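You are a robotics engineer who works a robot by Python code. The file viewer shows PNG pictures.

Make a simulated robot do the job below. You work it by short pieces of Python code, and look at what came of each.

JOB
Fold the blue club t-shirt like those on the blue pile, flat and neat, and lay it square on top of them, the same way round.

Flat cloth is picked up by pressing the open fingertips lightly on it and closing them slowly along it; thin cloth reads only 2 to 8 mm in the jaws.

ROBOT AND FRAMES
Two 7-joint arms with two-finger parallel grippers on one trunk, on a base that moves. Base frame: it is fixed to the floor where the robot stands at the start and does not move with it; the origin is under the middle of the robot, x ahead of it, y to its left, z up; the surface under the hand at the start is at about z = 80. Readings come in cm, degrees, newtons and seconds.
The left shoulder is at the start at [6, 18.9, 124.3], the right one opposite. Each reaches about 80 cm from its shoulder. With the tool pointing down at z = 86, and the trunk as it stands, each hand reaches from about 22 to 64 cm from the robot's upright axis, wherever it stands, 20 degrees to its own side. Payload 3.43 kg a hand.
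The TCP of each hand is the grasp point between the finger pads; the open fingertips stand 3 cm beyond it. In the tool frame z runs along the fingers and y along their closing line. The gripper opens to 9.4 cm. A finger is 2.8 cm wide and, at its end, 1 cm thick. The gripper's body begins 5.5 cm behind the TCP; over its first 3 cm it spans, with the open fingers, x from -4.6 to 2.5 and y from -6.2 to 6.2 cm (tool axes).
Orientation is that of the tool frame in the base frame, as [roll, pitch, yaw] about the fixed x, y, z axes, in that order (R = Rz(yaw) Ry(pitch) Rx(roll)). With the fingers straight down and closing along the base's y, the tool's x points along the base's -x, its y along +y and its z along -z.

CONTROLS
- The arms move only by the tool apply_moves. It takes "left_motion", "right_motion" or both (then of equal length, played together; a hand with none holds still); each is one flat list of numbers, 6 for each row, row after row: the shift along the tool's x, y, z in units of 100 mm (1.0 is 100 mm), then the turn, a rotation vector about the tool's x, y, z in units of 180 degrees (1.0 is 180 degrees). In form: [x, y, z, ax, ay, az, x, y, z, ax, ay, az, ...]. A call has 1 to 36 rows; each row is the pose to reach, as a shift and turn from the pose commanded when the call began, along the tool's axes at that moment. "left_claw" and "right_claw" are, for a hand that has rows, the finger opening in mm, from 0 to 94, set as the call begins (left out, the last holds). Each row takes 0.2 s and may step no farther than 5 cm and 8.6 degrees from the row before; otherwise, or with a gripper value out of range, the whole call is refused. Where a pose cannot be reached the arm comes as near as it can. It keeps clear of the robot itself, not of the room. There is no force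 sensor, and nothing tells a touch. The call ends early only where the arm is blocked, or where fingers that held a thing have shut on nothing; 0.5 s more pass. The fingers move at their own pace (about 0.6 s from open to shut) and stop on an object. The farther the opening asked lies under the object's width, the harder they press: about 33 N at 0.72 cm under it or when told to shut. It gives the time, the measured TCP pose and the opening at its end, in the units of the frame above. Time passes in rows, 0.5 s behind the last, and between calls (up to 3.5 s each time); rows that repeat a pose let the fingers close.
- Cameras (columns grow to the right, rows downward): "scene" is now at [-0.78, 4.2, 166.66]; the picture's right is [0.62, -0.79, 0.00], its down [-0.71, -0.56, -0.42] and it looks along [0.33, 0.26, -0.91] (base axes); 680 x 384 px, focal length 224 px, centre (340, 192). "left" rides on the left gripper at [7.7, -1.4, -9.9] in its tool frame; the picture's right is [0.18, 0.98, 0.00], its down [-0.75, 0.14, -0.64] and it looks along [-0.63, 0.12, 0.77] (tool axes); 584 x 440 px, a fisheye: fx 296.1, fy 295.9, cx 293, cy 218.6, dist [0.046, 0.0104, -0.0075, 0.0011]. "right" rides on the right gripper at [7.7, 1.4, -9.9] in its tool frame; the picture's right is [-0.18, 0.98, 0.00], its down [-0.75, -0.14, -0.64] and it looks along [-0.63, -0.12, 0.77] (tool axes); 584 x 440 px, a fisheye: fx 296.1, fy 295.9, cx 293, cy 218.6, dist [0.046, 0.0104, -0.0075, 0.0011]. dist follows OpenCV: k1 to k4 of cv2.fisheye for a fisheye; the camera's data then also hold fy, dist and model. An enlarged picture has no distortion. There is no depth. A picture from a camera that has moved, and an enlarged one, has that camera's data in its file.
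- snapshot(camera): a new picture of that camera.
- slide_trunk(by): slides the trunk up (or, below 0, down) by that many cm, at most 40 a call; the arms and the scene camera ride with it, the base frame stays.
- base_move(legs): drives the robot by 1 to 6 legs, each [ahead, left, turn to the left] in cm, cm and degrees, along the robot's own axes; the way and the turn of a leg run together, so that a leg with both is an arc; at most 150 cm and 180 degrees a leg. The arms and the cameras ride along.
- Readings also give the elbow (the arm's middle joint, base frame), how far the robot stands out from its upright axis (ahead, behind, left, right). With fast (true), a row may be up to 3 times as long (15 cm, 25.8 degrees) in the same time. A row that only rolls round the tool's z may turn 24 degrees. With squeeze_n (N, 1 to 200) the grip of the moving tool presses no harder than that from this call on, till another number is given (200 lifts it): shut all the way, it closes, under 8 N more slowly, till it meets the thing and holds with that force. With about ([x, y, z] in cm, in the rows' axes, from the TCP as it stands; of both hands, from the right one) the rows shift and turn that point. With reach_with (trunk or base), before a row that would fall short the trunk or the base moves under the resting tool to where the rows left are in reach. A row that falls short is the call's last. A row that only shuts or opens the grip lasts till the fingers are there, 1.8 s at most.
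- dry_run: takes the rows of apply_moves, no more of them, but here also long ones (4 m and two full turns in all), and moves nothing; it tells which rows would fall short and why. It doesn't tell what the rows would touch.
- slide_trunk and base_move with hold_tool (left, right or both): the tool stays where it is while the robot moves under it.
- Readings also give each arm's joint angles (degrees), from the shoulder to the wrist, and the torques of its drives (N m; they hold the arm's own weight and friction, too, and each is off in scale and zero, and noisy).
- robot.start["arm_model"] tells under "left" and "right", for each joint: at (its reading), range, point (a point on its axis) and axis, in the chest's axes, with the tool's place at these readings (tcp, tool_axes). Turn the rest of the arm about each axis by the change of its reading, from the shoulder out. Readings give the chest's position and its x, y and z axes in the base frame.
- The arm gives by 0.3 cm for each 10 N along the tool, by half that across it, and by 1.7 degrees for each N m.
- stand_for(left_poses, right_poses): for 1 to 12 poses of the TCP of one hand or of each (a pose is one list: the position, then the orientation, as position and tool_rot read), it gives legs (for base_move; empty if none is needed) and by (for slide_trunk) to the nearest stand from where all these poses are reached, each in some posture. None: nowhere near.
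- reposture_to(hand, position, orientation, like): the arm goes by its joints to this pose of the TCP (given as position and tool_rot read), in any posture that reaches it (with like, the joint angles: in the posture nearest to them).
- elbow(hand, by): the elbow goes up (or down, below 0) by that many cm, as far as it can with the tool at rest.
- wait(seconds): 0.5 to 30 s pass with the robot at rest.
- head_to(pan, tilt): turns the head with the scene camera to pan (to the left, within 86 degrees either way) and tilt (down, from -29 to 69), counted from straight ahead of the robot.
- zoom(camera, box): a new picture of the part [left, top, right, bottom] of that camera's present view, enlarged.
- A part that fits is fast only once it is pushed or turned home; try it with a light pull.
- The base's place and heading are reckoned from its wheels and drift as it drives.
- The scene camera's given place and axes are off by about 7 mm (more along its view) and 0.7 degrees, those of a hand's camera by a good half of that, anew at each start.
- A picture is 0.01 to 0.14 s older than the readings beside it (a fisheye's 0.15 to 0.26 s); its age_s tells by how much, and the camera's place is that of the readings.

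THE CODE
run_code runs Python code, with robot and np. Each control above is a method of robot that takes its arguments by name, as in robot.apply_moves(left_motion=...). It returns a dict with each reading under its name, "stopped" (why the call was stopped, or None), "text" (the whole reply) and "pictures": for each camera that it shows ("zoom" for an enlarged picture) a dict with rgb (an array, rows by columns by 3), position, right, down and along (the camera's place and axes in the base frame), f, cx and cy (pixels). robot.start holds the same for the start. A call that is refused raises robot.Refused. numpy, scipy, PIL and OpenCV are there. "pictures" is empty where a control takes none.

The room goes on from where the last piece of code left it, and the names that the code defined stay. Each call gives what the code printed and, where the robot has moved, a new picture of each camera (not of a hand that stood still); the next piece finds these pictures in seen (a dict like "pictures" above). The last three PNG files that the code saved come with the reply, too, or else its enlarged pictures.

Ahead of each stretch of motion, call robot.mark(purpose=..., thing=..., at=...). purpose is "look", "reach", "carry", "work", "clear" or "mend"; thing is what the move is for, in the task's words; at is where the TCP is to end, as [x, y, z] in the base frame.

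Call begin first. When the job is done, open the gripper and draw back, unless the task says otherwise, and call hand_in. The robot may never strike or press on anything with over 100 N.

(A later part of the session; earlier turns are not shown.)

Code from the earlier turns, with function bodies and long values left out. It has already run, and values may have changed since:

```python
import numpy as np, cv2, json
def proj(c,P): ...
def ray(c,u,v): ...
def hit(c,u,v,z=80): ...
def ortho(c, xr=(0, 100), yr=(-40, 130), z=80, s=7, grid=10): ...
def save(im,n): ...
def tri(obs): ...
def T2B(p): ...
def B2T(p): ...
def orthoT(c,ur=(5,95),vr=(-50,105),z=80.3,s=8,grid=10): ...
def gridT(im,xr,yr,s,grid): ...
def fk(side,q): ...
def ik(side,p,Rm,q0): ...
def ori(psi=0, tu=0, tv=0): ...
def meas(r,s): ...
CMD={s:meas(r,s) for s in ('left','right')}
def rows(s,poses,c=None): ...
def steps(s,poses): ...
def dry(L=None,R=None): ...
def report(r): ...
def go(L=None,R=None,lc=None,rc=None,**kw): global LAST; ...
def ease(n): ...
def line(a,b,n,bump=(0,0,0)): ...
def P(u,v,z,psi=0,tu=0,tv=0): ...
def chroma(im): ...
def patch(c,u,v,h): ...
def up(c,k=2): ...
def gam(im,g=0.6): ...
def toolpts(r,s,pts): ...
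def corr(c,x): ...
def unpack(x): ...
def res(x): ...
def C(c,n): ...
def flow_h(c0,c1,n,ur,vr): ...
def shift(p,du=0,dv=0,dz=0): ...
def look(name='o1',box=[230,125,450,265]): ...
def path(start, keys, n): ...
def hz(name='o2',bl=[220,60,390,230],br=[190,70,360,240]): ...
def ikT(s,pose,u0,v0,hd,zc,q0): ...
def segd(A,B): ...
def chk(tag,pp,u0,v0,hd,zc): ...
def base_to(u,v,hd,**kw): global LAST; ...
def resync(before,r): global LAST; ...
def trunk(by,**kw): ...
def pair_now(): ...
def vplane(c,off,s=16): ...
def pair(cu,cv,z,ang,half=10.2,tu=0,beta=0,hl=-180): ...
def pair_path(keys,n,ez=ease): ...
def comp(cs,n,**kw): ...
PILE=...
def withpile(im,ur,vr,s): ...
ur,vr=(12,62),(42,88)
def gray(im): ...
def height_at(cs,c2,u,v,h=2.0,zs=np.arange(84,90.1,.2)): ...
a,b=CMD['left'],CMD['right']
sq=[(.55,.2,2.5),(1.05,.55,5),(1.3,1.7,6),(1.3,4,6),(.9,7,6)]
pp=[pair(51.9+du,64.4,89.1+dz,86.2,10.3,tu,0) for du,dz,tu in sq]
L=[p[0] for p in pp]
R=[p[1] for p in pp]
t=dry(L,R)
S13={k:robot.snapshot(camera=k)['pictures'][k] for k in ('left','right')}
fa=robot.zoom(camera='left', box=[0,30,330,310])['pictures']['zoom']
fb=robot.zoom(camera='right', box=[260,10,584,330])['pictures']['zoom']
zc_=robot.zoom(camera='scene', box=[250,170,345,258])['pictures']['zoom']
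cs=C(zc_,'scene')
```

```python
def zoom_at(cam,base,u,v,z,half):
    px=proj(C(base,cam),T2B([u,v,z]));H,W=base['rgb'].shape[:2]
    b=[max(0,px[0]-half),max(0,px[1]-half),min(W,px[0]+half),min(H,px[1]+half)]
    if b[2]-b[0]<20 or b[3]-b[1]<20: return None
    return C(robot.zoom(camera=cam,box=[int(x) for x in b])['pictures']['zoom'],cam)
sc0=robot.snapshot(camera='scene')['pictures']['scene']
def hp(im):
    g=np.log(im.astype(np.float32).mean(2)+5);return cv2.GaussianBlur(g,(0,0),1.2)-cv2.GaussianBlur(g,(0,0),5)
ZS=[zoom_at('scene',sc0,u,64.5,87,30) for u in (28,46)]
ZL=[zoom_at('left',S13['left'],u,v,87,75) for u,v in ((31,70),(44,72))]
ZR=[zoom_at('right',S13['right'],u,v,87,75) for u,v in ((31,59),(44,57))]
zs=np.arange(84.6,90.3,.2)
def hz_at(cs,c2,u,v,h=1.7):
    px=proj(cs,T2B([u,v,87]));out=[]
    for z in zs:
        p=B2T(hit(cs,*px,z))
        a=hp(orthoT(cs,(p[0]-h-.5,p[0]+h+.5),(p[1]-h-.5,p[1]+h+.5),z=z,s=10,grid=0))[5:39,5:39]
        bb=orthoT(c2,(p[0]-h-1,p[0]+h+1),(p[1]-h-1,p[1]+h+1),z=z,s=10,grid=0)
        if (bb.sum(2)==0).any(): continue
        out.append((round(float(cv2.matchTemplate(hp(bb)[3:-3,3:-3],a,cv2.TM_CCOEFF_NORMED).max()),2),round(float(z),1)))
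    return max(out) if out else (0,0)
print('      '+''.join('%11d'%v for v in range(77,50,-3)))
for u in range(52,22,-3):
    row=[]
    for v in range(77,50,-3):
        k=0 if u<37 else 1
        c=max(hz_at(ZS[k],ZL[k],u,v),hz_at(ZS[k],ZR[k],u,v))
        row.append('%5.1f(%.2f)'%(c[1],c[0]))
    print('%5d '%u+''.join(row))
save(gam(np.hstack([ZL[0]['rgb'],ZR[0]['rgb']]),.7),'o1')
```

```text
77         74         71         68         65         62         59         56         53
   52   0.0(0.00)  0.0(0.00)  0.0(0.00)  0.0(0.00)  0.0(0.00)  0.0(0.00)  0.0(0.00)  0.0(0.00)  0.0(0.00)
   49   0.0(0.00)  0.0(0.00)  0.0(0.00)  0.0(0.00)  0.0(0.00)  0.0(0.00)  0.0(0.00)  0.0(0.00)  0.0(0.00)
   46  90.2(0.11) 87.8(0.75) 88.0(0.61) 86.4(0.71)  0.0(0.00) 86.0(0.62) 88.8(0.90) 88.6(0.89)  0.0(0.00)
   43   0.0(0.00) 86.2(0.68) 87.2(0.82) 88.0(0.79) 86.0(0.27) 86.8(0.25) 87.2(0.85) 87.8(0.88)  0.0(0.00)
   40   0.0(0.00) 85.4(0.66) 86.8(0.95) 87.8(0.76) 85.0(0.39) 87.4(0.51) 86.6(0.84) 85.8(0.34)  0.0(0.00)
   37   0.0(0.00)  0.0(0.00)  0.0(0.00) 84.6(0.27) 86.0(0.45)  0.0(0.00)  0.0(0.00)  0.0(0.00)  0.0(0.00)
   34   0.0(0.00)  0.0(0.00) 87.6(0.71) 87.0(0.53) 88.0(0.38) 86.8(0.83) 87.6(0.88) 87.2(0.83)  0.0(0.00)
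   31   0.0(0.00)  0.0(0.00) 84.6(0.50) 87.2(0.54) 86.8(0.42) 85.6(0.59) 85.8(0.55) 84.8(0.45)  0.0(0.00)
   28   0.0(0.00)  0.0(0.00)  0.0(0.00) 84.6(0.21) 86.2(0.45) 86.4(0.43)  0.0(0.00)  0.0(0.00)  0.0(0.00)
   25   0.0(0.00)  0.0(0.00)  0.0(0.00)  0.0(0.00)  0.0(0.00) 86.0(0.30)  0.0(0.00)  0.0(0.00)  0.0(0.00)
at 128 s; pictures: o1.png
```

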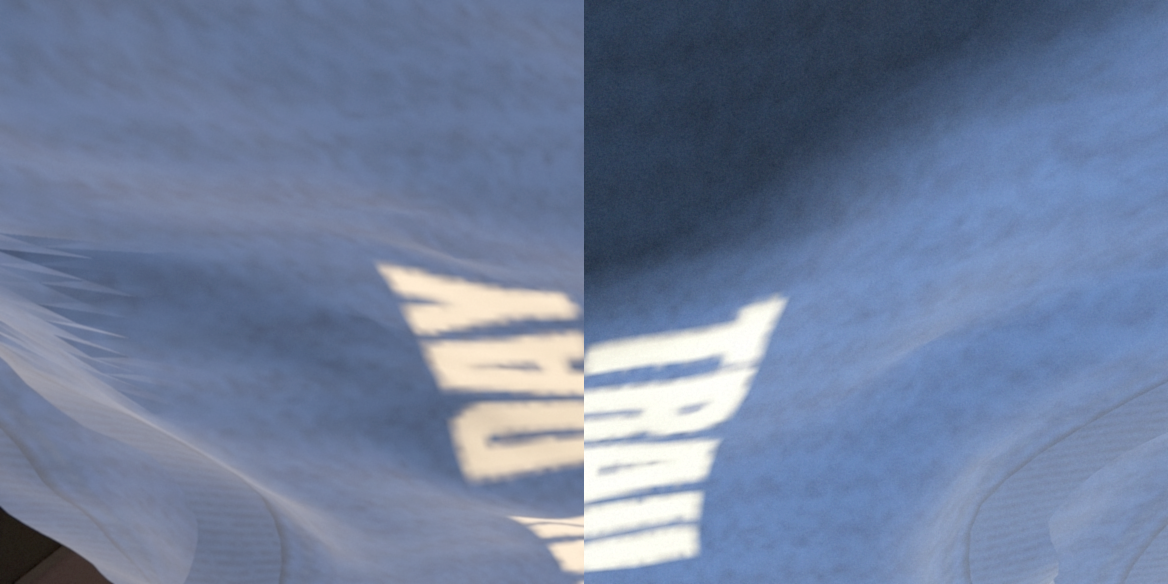

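```python
robot.mark(purpose='work',thing='blue club t-shirt',at=list(T2B([40,64.3,89])))
R=path(CMD['right'],[P(44,61.5,96.5,64),P(40.2,64.2,93.5,52),P(40,64.3,89.0,52)],13)
L=path(CMD['left'],[P(46,86,99.5,-90),P(40,90,100,-90)],13)
t=dry(L,R)
if 'every row' in t['text']:
    r=go(L,R,94,88)
    fa=robot.zoom(camera='left', box=[130,90,460,300])['pictures']['zoom'];save(gam(up(fa),.7)[200:1000],'o1')
```

```text
L 13 (np.float64(1.99), np.float64(1.19))
R 13 (np.float64(2.28), np.float64(5.55))
every row is in reach
left [ 39.98  89.83 100.16] err [-0.02 -0.17  0.16] [-0.1 -0.5  0. ] w 9.4 q [31.4, 55.8, 16.6, 76.1, 0.7, 31.0, -126.3] tq [-0.72, -16.61, -9.64, -3.26, -0.08, 0.1, 0.09]
right [40.08 64.32 89.25] err [0.08 0.02 0.25] [-0.1 -0.  -0.1] w 8.75 q [-43.8, 88.0, 10.4, 36.4, -0.1, 45.2, -3.6] tq [0.13, -17.07, -8.43, -4.19, -0.09, -0.01, -0.16]
stopped None t 131.5 chest [ -2.45  43.52 131.66] [-18.63, 38.83, 26.6]
at 132 s; pictures: scene, right, left, o1.png
```

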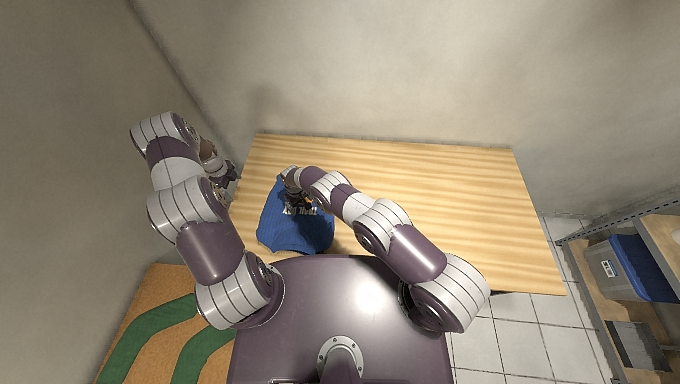

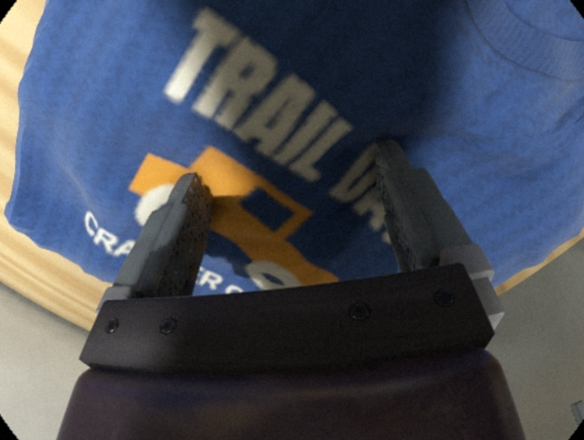

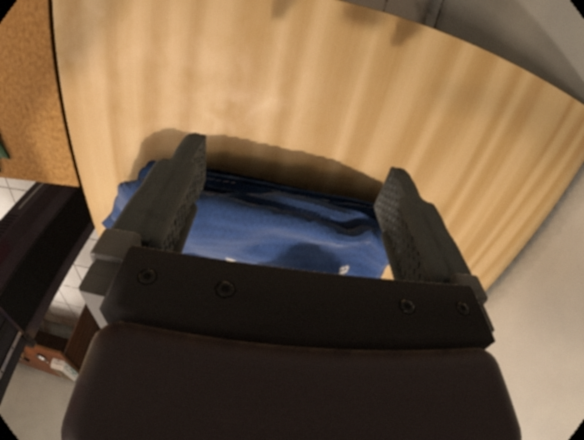

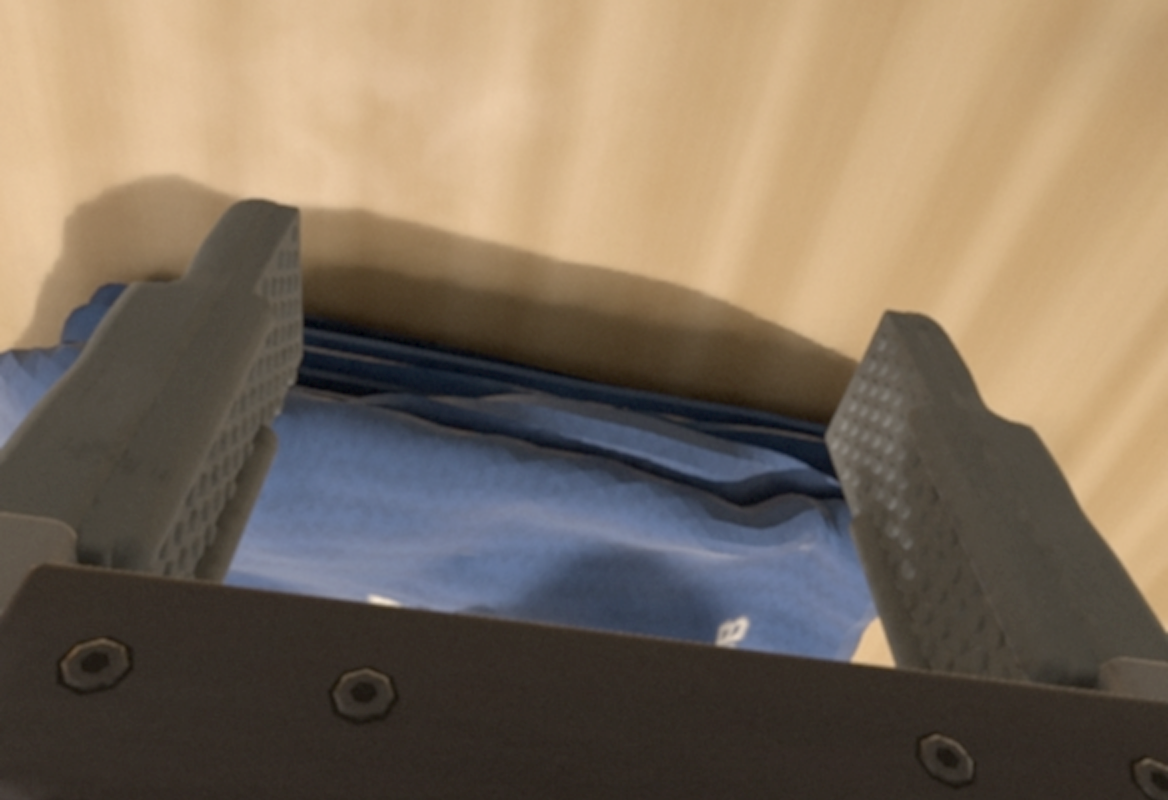

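```python
robot.mark(purpose='clear',thing='blue club t-shirt',at=list(T2B([37,38,104])))
R=path(CMD['right'],[P(40,64.3,94.5,52),P(39.5,58,100.5,62,0,5),P(37,38,104,88,0,22)],15)
t=dry(None,R)
if 'every row' in t['text']:
    r=go(None,R)
    zc_=robot.zoom(camera='scene', box=[250,170,345,258])['pictures']['zoom'];save(gam(up(zc_),.65),'o1')
    save(withpile(comp([zc_],'scene',ur=ur,vr=vr,z=86,s=16),ur,vr,16),'o2')
    fb=robot.zoom(camera='right', box=[140,60,450,300])['pictures']['zoom'];save(gam(up(fb),.7),'o3')
```

```text
R 15 (np.float64(3.12), np.float64(4.64))
every row is in reach
left [ 40.01  89.77 100.14] err [ 0.01 -0.23  0.14] [-0.1 -0.4  0. ] w 9.4 q [31.4, 56.1, 16.5, 75.7, 0.7, 31.3, -126.4] tq [-0.37, -17.19, -9.43, -2.9, -0.09, -0.04, 0.14]
right [ 37.    37.94 104.12] err [ 0.   -0.06  0.12] [ 0.4 -0.3  0.1] w 8.75 q [-4.8, 9.5, 70.1, 78.0, 52.1, 28.5, -126.7] tq [-0.65, -9.01, -8.53, -2.89, 0.0, 0.27, -0.1]
stopped None t 135.8 chest [ -2.45  43.36 131.66] [-18.63, 38.83, 26.6]
at 136 s; pictures: scene, right, o1.png, o2.png, o3.png
```

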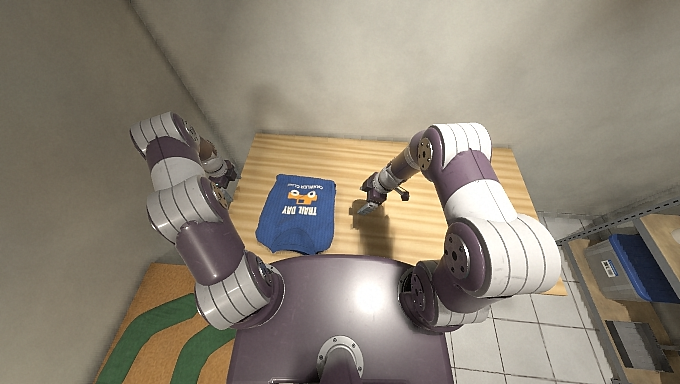

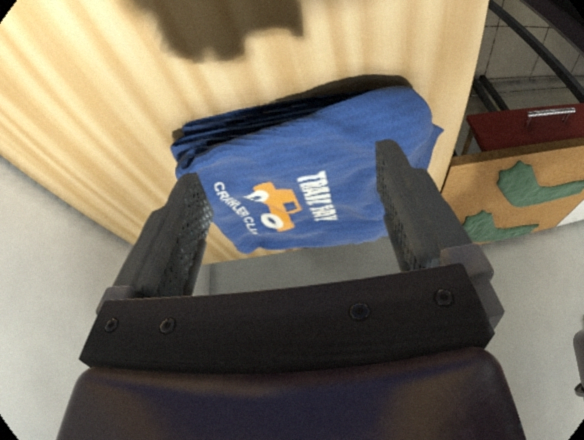

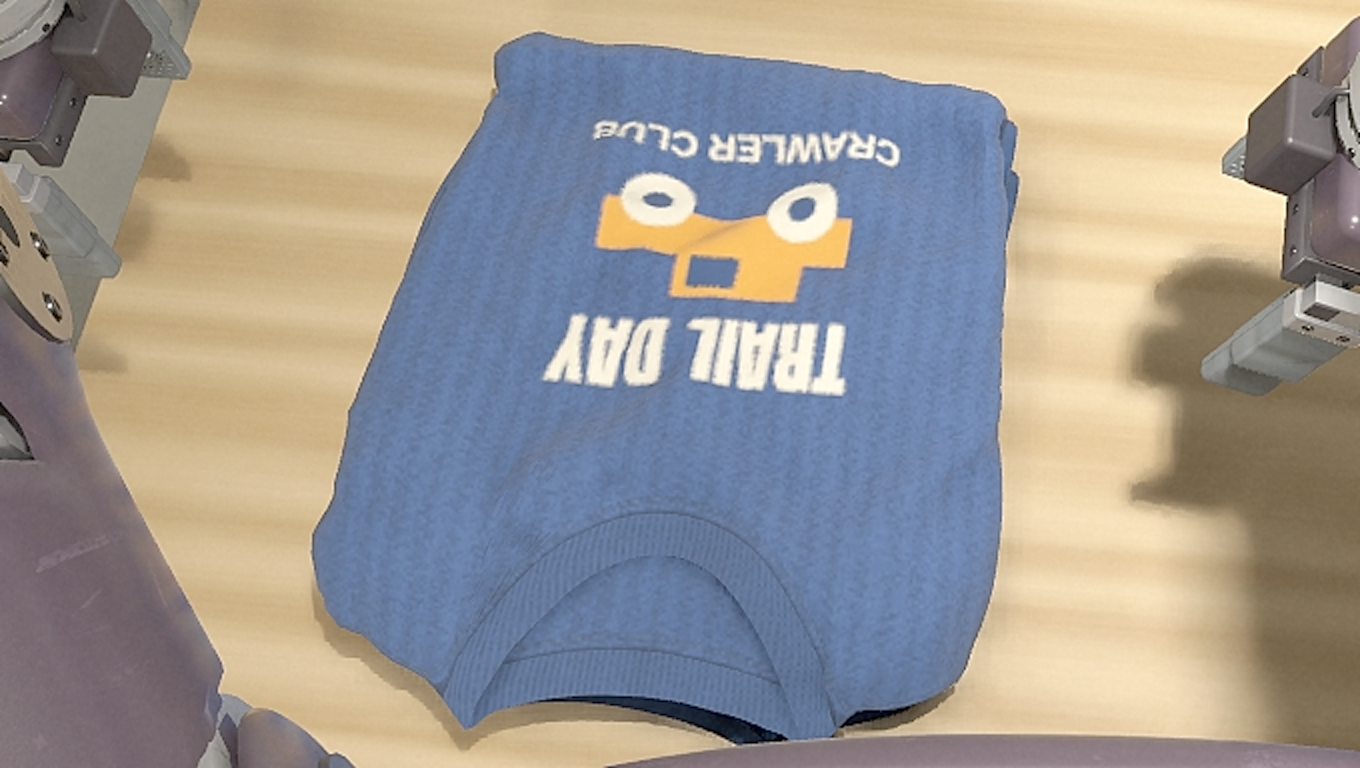

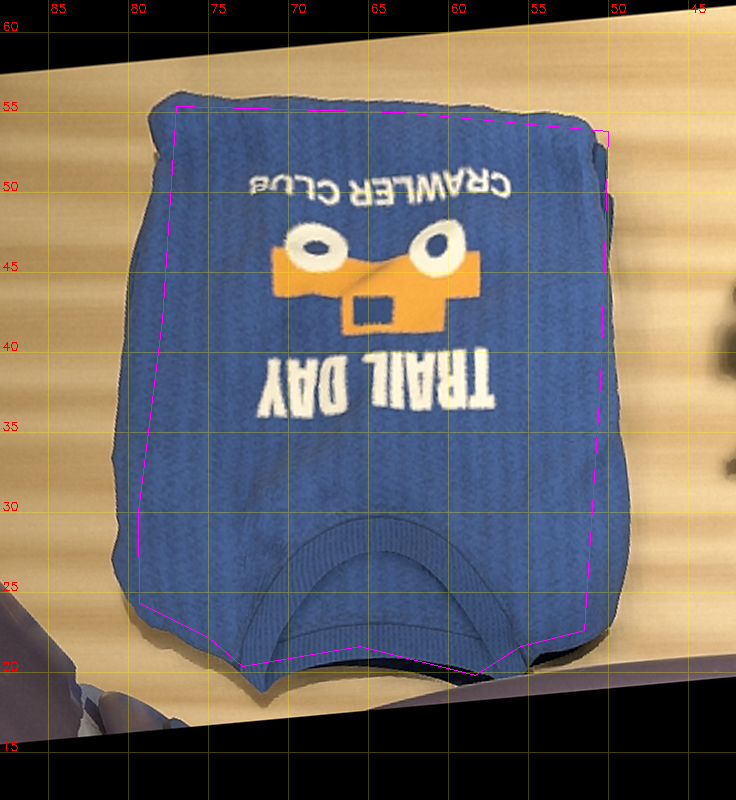

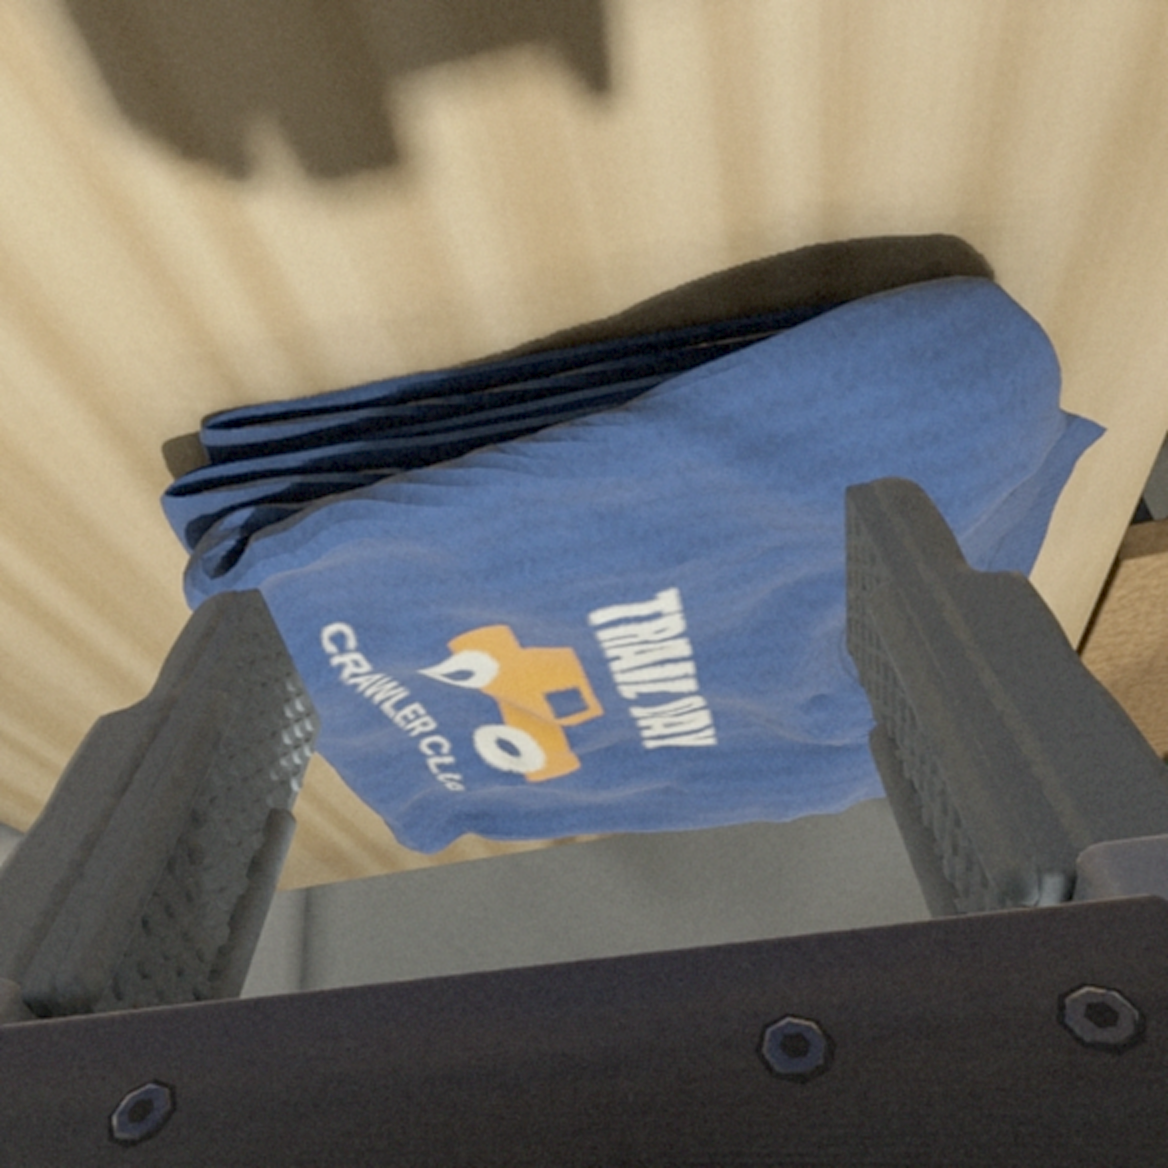

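```python
c=C(fb,'right');o=B2T(c['position'])
for p in [(990,280),(930,279),(850,300),(760,343),(660,385),(560,425),(1058,370)]:
    d=B2T(ray(c,p[0]/2,p[1]/2));print(p,[(o+d*(v-o[1])/d[1]).round(1) for v in (48.8,49.5,50.5)])
print('pile side')
for p in [(800,310),(600,343),(640,385),(450,437)]:
    d=B2T(ray(c,p[0]/2,p[1]/2));print(p,[(o+d*(v-o[1])/d[1]).round(1) for v in (50,51)])
l0=robot.snapshot(camera='left')['pictures']['left']
fl_=robot.zoom(camera='left', box=[90,130,290,270])['pictures']['zoom'];save(gam(up(fl_),.6)[150:1050],'o1')
c=C(fl_,'left');o=B2T(c['position'])
im=gam(up(fl_),.6)
for u in (24,27,30,33,36,39):
    for v,z,col in ((81,84,(255,0,0)),(81,86,(0,255,0)),(79.4,84,(255,0,255))):
        px=proj(c,T2B([u,v,z]))*2;cv2.circle(im,(int(px[0]),int(px[1])),3,col,-1)
save(im[150:1050],'o1')
```

```text
(990, 280) [array([24.1, 48.8, 84.8]), array([23.8, 49.5, 84. ]), array([23.3, 50.5, 82.8])]
(930, 279) [array([25.8, 48.8, 84.1]), array([25.5, 49.5, 83.3]), array([25. , 50.5, 82.1])]
(850, 300) [array([28.3, 48.8, 84.2]), array([28.1, 49.5, 83.4]), array([27.8, 50.5, 82.2])]
(760, 343) [array([31.3, 48.8, 85.2]), array([31.2, 49.5, 84.4]), array([31. , 50.5, 83.3])]
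(660, 385) [array([34.7, 48.8, 86.1]), array([34.7, 49.5, 85.3]), array([34.6, 50.5, 84.2])]
(560, 425) [array([38. , 48.8, 86.8]), array([38.1, 49.5, 86.1]), array([38.3, 50.5, 85. ])]
(1058, 370) [array([23.5, 48.8, 89.1]), array([23.1, 49.5, 88.4]), array([22.5, 50.5, 87.4])]
pile side
(800, 310) [array([29.6, 50. , 82.7]), array([29.3, 51. , 81.5])]
(600, 343) [array([36.5, 50. , 82. ]), array([36.5, 51. , 80.8])]
(640, 385) [array([35.3, 50. , 84.5]), array([35.3, 51. , 83.4])]
(450, 437) [array([42.1, 50. , 84.9]), array([42.4, 51. , 83.8])]
at 136 s; pictures: o1.png
```

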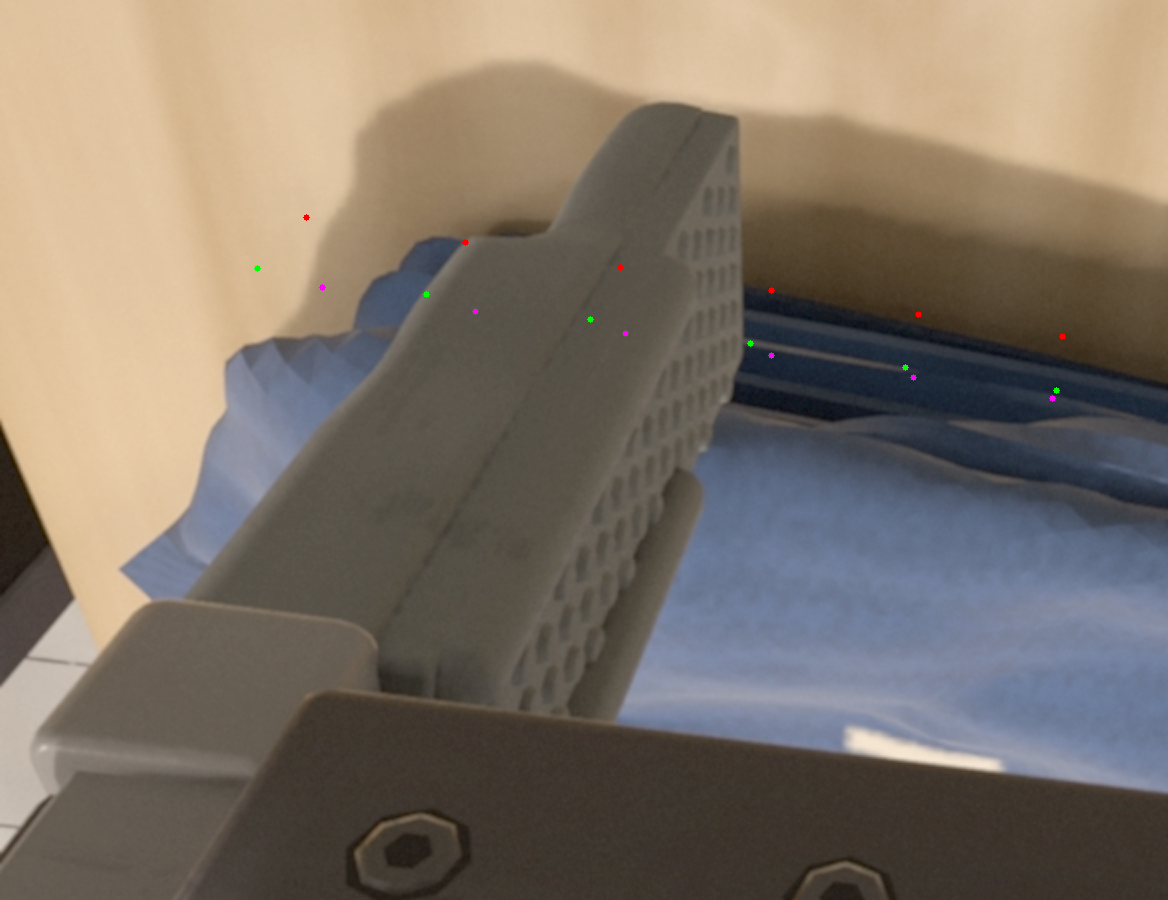

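```python
robot.mark(purpose='work',thing='blue club t-shirt',at=list(T2B([29,50.6,87.6])))
R1=path(CMD['right'],[P(31,43,94,87.3,0,6),P(29,45.4,87.3,87.3),P(29,46.4,86.2,87.3)],10)
L1=path(CMD['left'],[P(32,86.5,93,-92.7),P(29.8,84.6,88.5,-92.7),P(29.8,83.8,87.6,-92.7)],10)
R2=path(R1[-1],[P(29,48.4,86.6,87.3),P(29,49.4,87.4,87.3),P(29,50.6,87.6,87.3)],7)
L2=path(L1[-1],[P(29.8,80.1,87.6,-92.7)],7)
t=dry(L1+L2,R1+R2)
if 'every row' in t['text']:
    r=go(L1+L2,R1+R2,55,50)
    zc2=robot.zoom(camera='scene', box=[250,170,345,258])['pictures']['zoom'];save(gam(up(zc2),.65),'o1')
```

```text
L 17 (np.float64(2.17), np.float64(0.61))
R 17 (np.float64(2.65), np.float64(3.16))
every row is in reach
left [29.77 80.   87.69] err [-0.03 -0.1   0.09] [-0.  -0.  -0.1] w 5.5 q [27.6, 57.5, 39.1, 82.6, -2.2, 0.8, -122.5] tq [-0.36, -14.18, -6.4, -0.34, 0.09, 0.0, 0.06]
right [28.99 50.67 87.74] err [-0.01  0.07  0.14] [-0.  -0.  -0.1] w 4.94 q [-42.4, 75.8, 3.9, 100.2, 52.9, 0.0, -93.3] tq [-0.02, -14.96, -6.34, -1.71, -0.14, 0.15, -0.12]
stopped None t 139.7 chest [ -2.44  43.49 132.  ] [-18.63, 38.84, 26.6]
at 140 s; pictures: scene, right, left, o1.png
```

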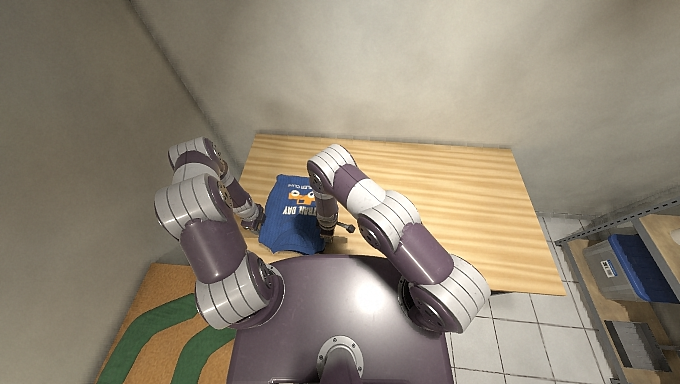

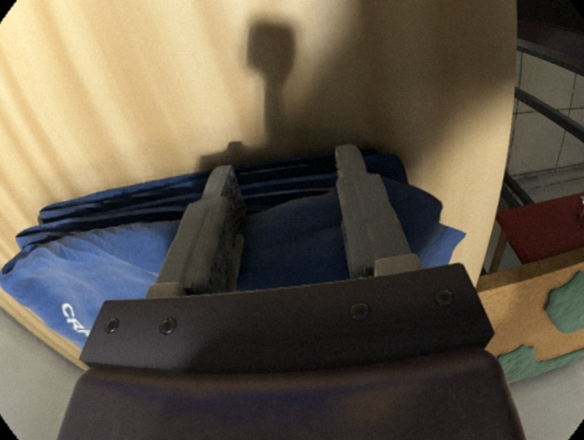

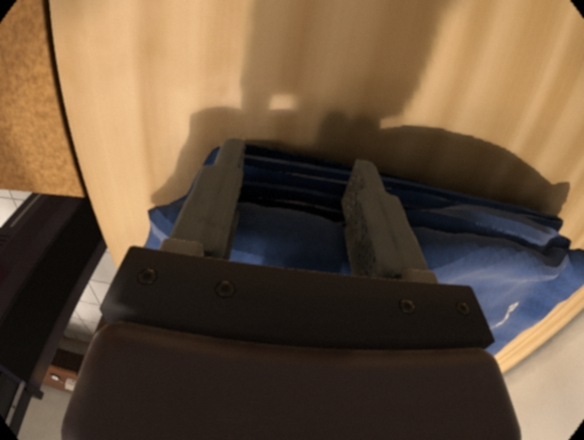

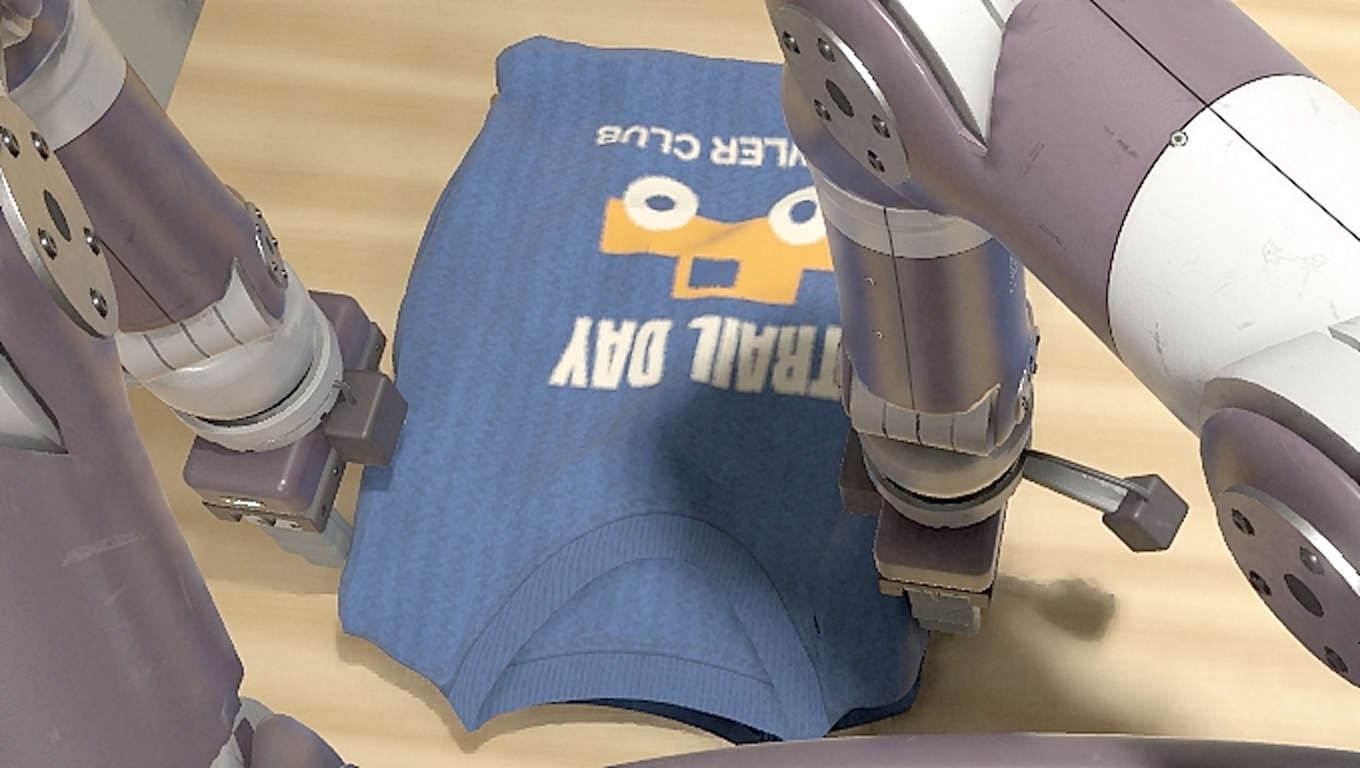

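```python
robot.mark(purpose='clear',thing='blue club t-shirt',at=list(T2B([36,37,104])))
R=path(CMD['right'],[P(29,47,87.9,87.3),P(30,43,92,87.3,0,4),P(36,37,104,88,0,22)],13)
L=path(CMD['left'],[P(29.9,83.5,87.9,-92.7),P(31.5,87,92,-92.7,0,-3),P(37,90,104,-90,0,-12)],13)
t=dry(L,R)
if 'every row' in t['text']:
    r=go(L[:4],R[:4]);r=go(L[4:],R[4:],94,94)
    zc3=robot.zoom(camera='scene', box=[250,170,345,258])['pictures']['zoom'];save(gam(up(zc3),.65),'o1')
    save(withpile(comp([zc3],'scene',ur=ur,vr=vr,z=86,s=16),ur,vr,16),'o2')
    fb=robot.zoom(camera='right', box=[140,40,450,290])['pictures']['zoom']
    fa=robot.zoom(camera='left', box=[120,60,440,290])['pictures']['zoom'];save(gam(np.hstack([fa['rgb'],fb['rgb']]),.7),'o3')
```

```text
L 13 (np.float64(2.31), np.float64(1.42))
R 13 (np.float64(2.42), np.float64(2.68))
every row is in reach
left [30.39 85.4  89.47] err [-0.05 -0.02  0.15] [-0.   0.  -0.1] w 5.5 q [34.8, 58.0, 34.2, 79.5, 4.8, 8.8, -136.6] tq [-0.67, -14.54, -7.6, -1.1, -0.1, -0.01, 0.1]
right [29.35 44.88 89.55] err [0.03 0.04 0.11] [-0.   0.  -0.1] w 4.94 q [-34.0, 47.0, 51.6, 79.4, 46.2, 1.5, -95.0] tq [-0.16, -12.38, -6.31, -1.81, -0.07, 0.14, -0.15]
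stopped None t 141.2 chest [ -2.47  43.47 132.  ] [-18.63, 38.83, 26.6]
left [ 37.06  89.89 104.03] err [ 0.06 -0.11  0.03] [ 0.1  0.1 -0. ] w 9.4 q [37.6, 49.2, 23.1, 71.3, 12.4, 45.0, -141.4] tq [0.05, -16.48, -9.38, -2.89, 0.18, 0.15, 0.06]
right [ 35.96  36.92 104.14] err [-0.04 -0.08  0.14] [ 0.2  0.1 -0.2] w 9.4 q [-3.3, 3.3, 79.6, 73.0, 48.7, 30.0, -124.1] tq [-0.48, -8.89, -8.24, -3.29, 0.13, 0.23, -0.11]
stopped None t 143.5 chest [ -2.46  43.42 132.07] [-18.63, 38.83, 26.6]
at 144 s; pictures: scene, right, left, o1.png, o2.png, o3.png
```

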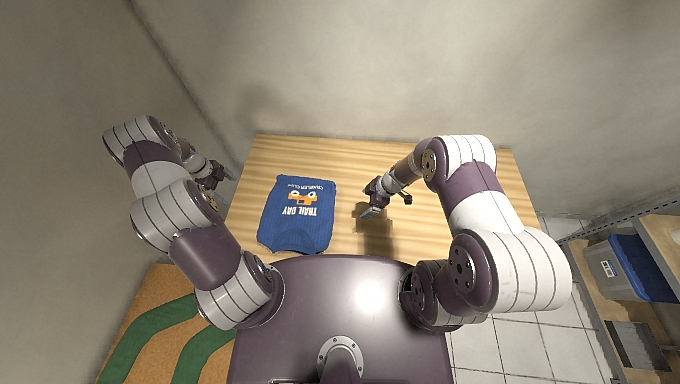

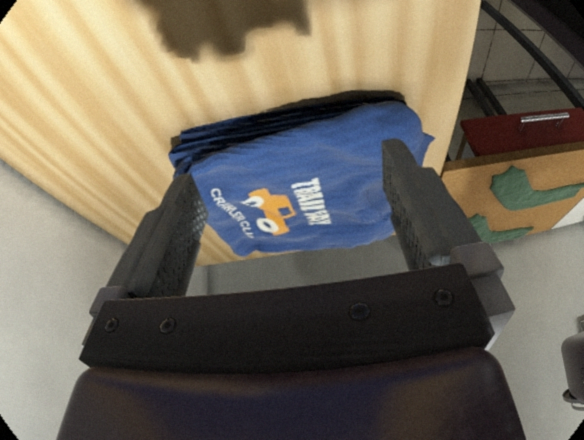

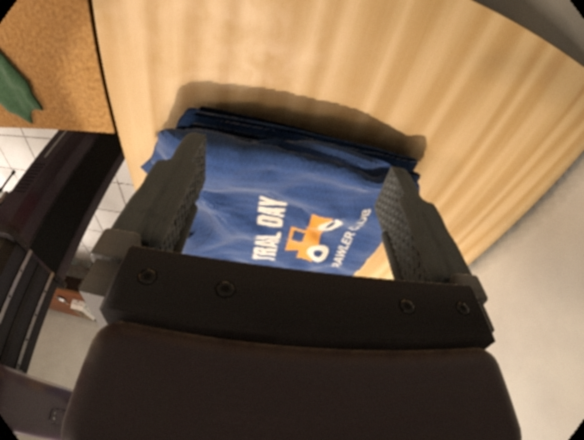

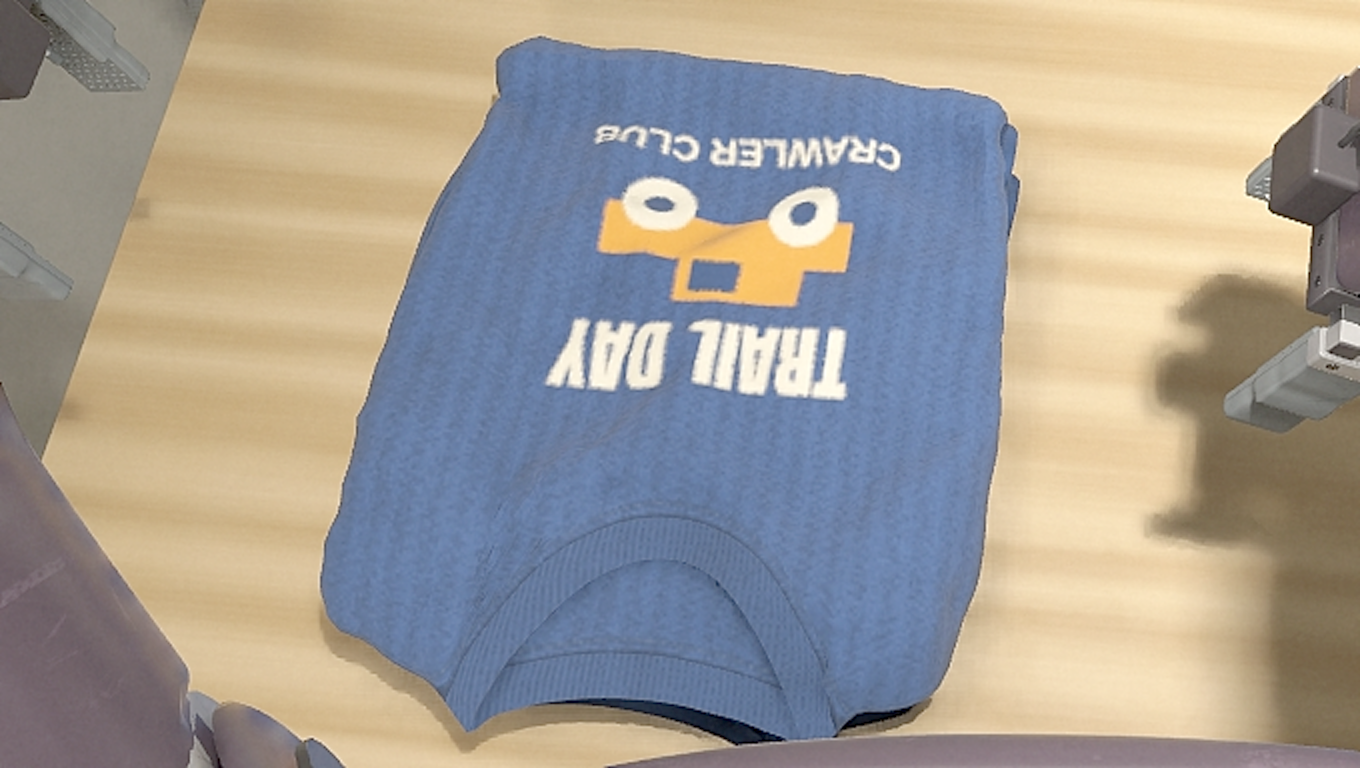

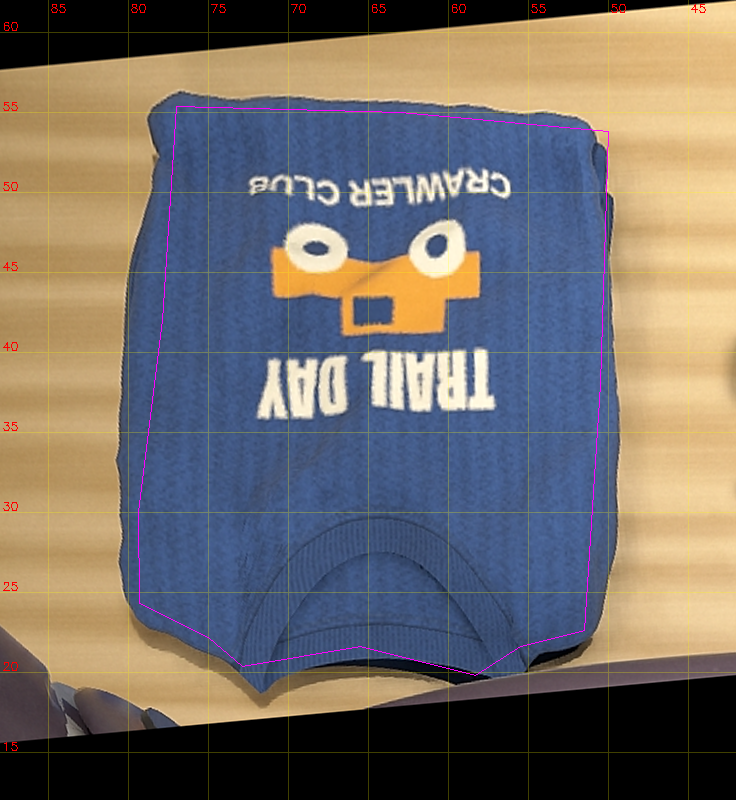

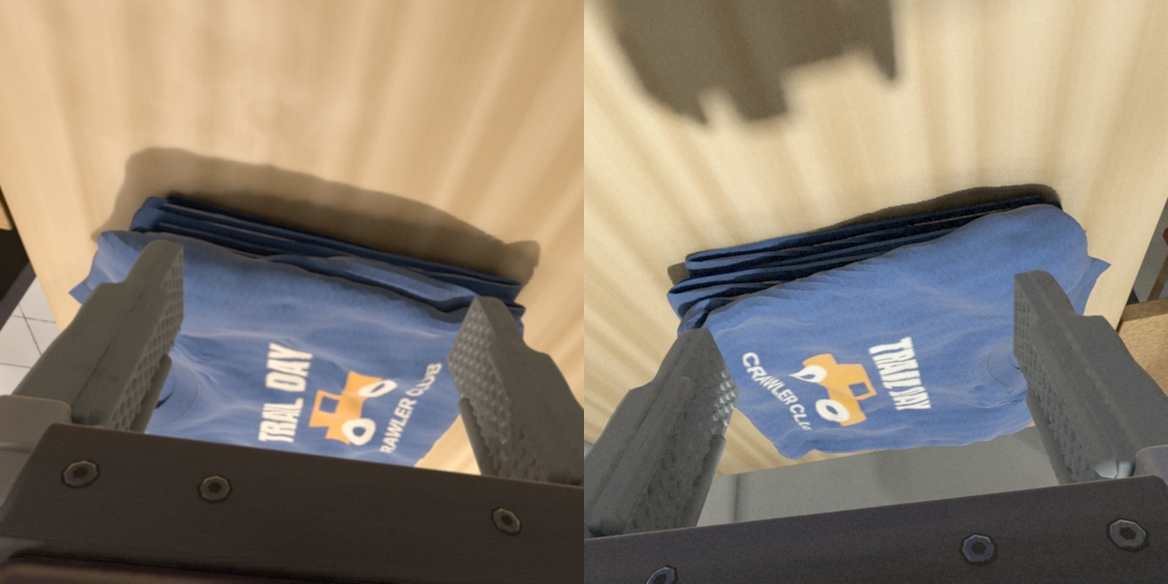

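```python
im=comp([zc3],'scene',ur=(18.5,60),vr=(45,85),z=86,s=16).astype(int)
m=((im[...,2]>im[...,0]+25)).astype(np.uint8);m=cv2.morphologyEx(m,cv2.MORPH_CLOSE,np.ones((5,5)))
cn=max(cv2.findContours(m,cv2.RETR_EXTERNAL,cv2.CHAIN_APPROX_NONE)[0],key=cv2.contourArea)[:,0]
pts=np.stack([60-cn[:,1]/16,85-cn[:,0]/16],1).astype(np.float32)
print('shirt',cv2.minAreaRect(pts),'pile',cv2.minAreaRect(PILE.astype(np.float32)))
print('max overhang',max(-cv2.pointPolygonTest(PILE.astype(np.float32),(float(a),float(b)),True) for a,b in pts))
for n,obs in dict(wheelL=[(C(fa,'left'),376,388),(C(fb,'right'),831-584,411),(C(zc3,'scene'),329,102)],
                  wheelR=[(C(fa,'left'),357,432),(C(fb,'right'),813-584,375),(C(zc3,'scene'),402,107)],
                  window=[(C(fa,'left'),327,405),(C(fb,'right'),858-584,390),(C(zc3,'scene'),356,138)]).items():
    p,e=tri(obs);print(n,B2T(p).round(1),e)
print('pile far right corner',B2T(hit(C(fb,'right'),668-584,292,83.3)).round(1))
```

```text
shirt ((37.08612060546875, 64.85667419433594), (31.19847869873047, 37.08480453491211), 87.63592529296875) pile ((37.490478515625, 64.72335052490234), (28.32087516784668, 35.16878890991211), 86.28471374511719)
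max overhang 2.1874211445679177
wheelL [45.4 68.  87.5] [array([0.6, 1.4]), array([-0.9, -0.5]), array([-1.2,  1.6])]
wheelR [45.3 60.4 87.7] [array([-1.9,  0.3]), array([-5.2,  1.4]), array([-1.8,  3.1])]
window [41.6 64.4 87.7] [array([0.5, 1.1]), array([-0.7, -0.5]), array([-1. ,  1.3])]
pile far right corner [53.8 50.9 83.3]
at 144 s; pictures: none, as the robot has not moved
```

Request:
hand_in()

```text
Handed in.
```

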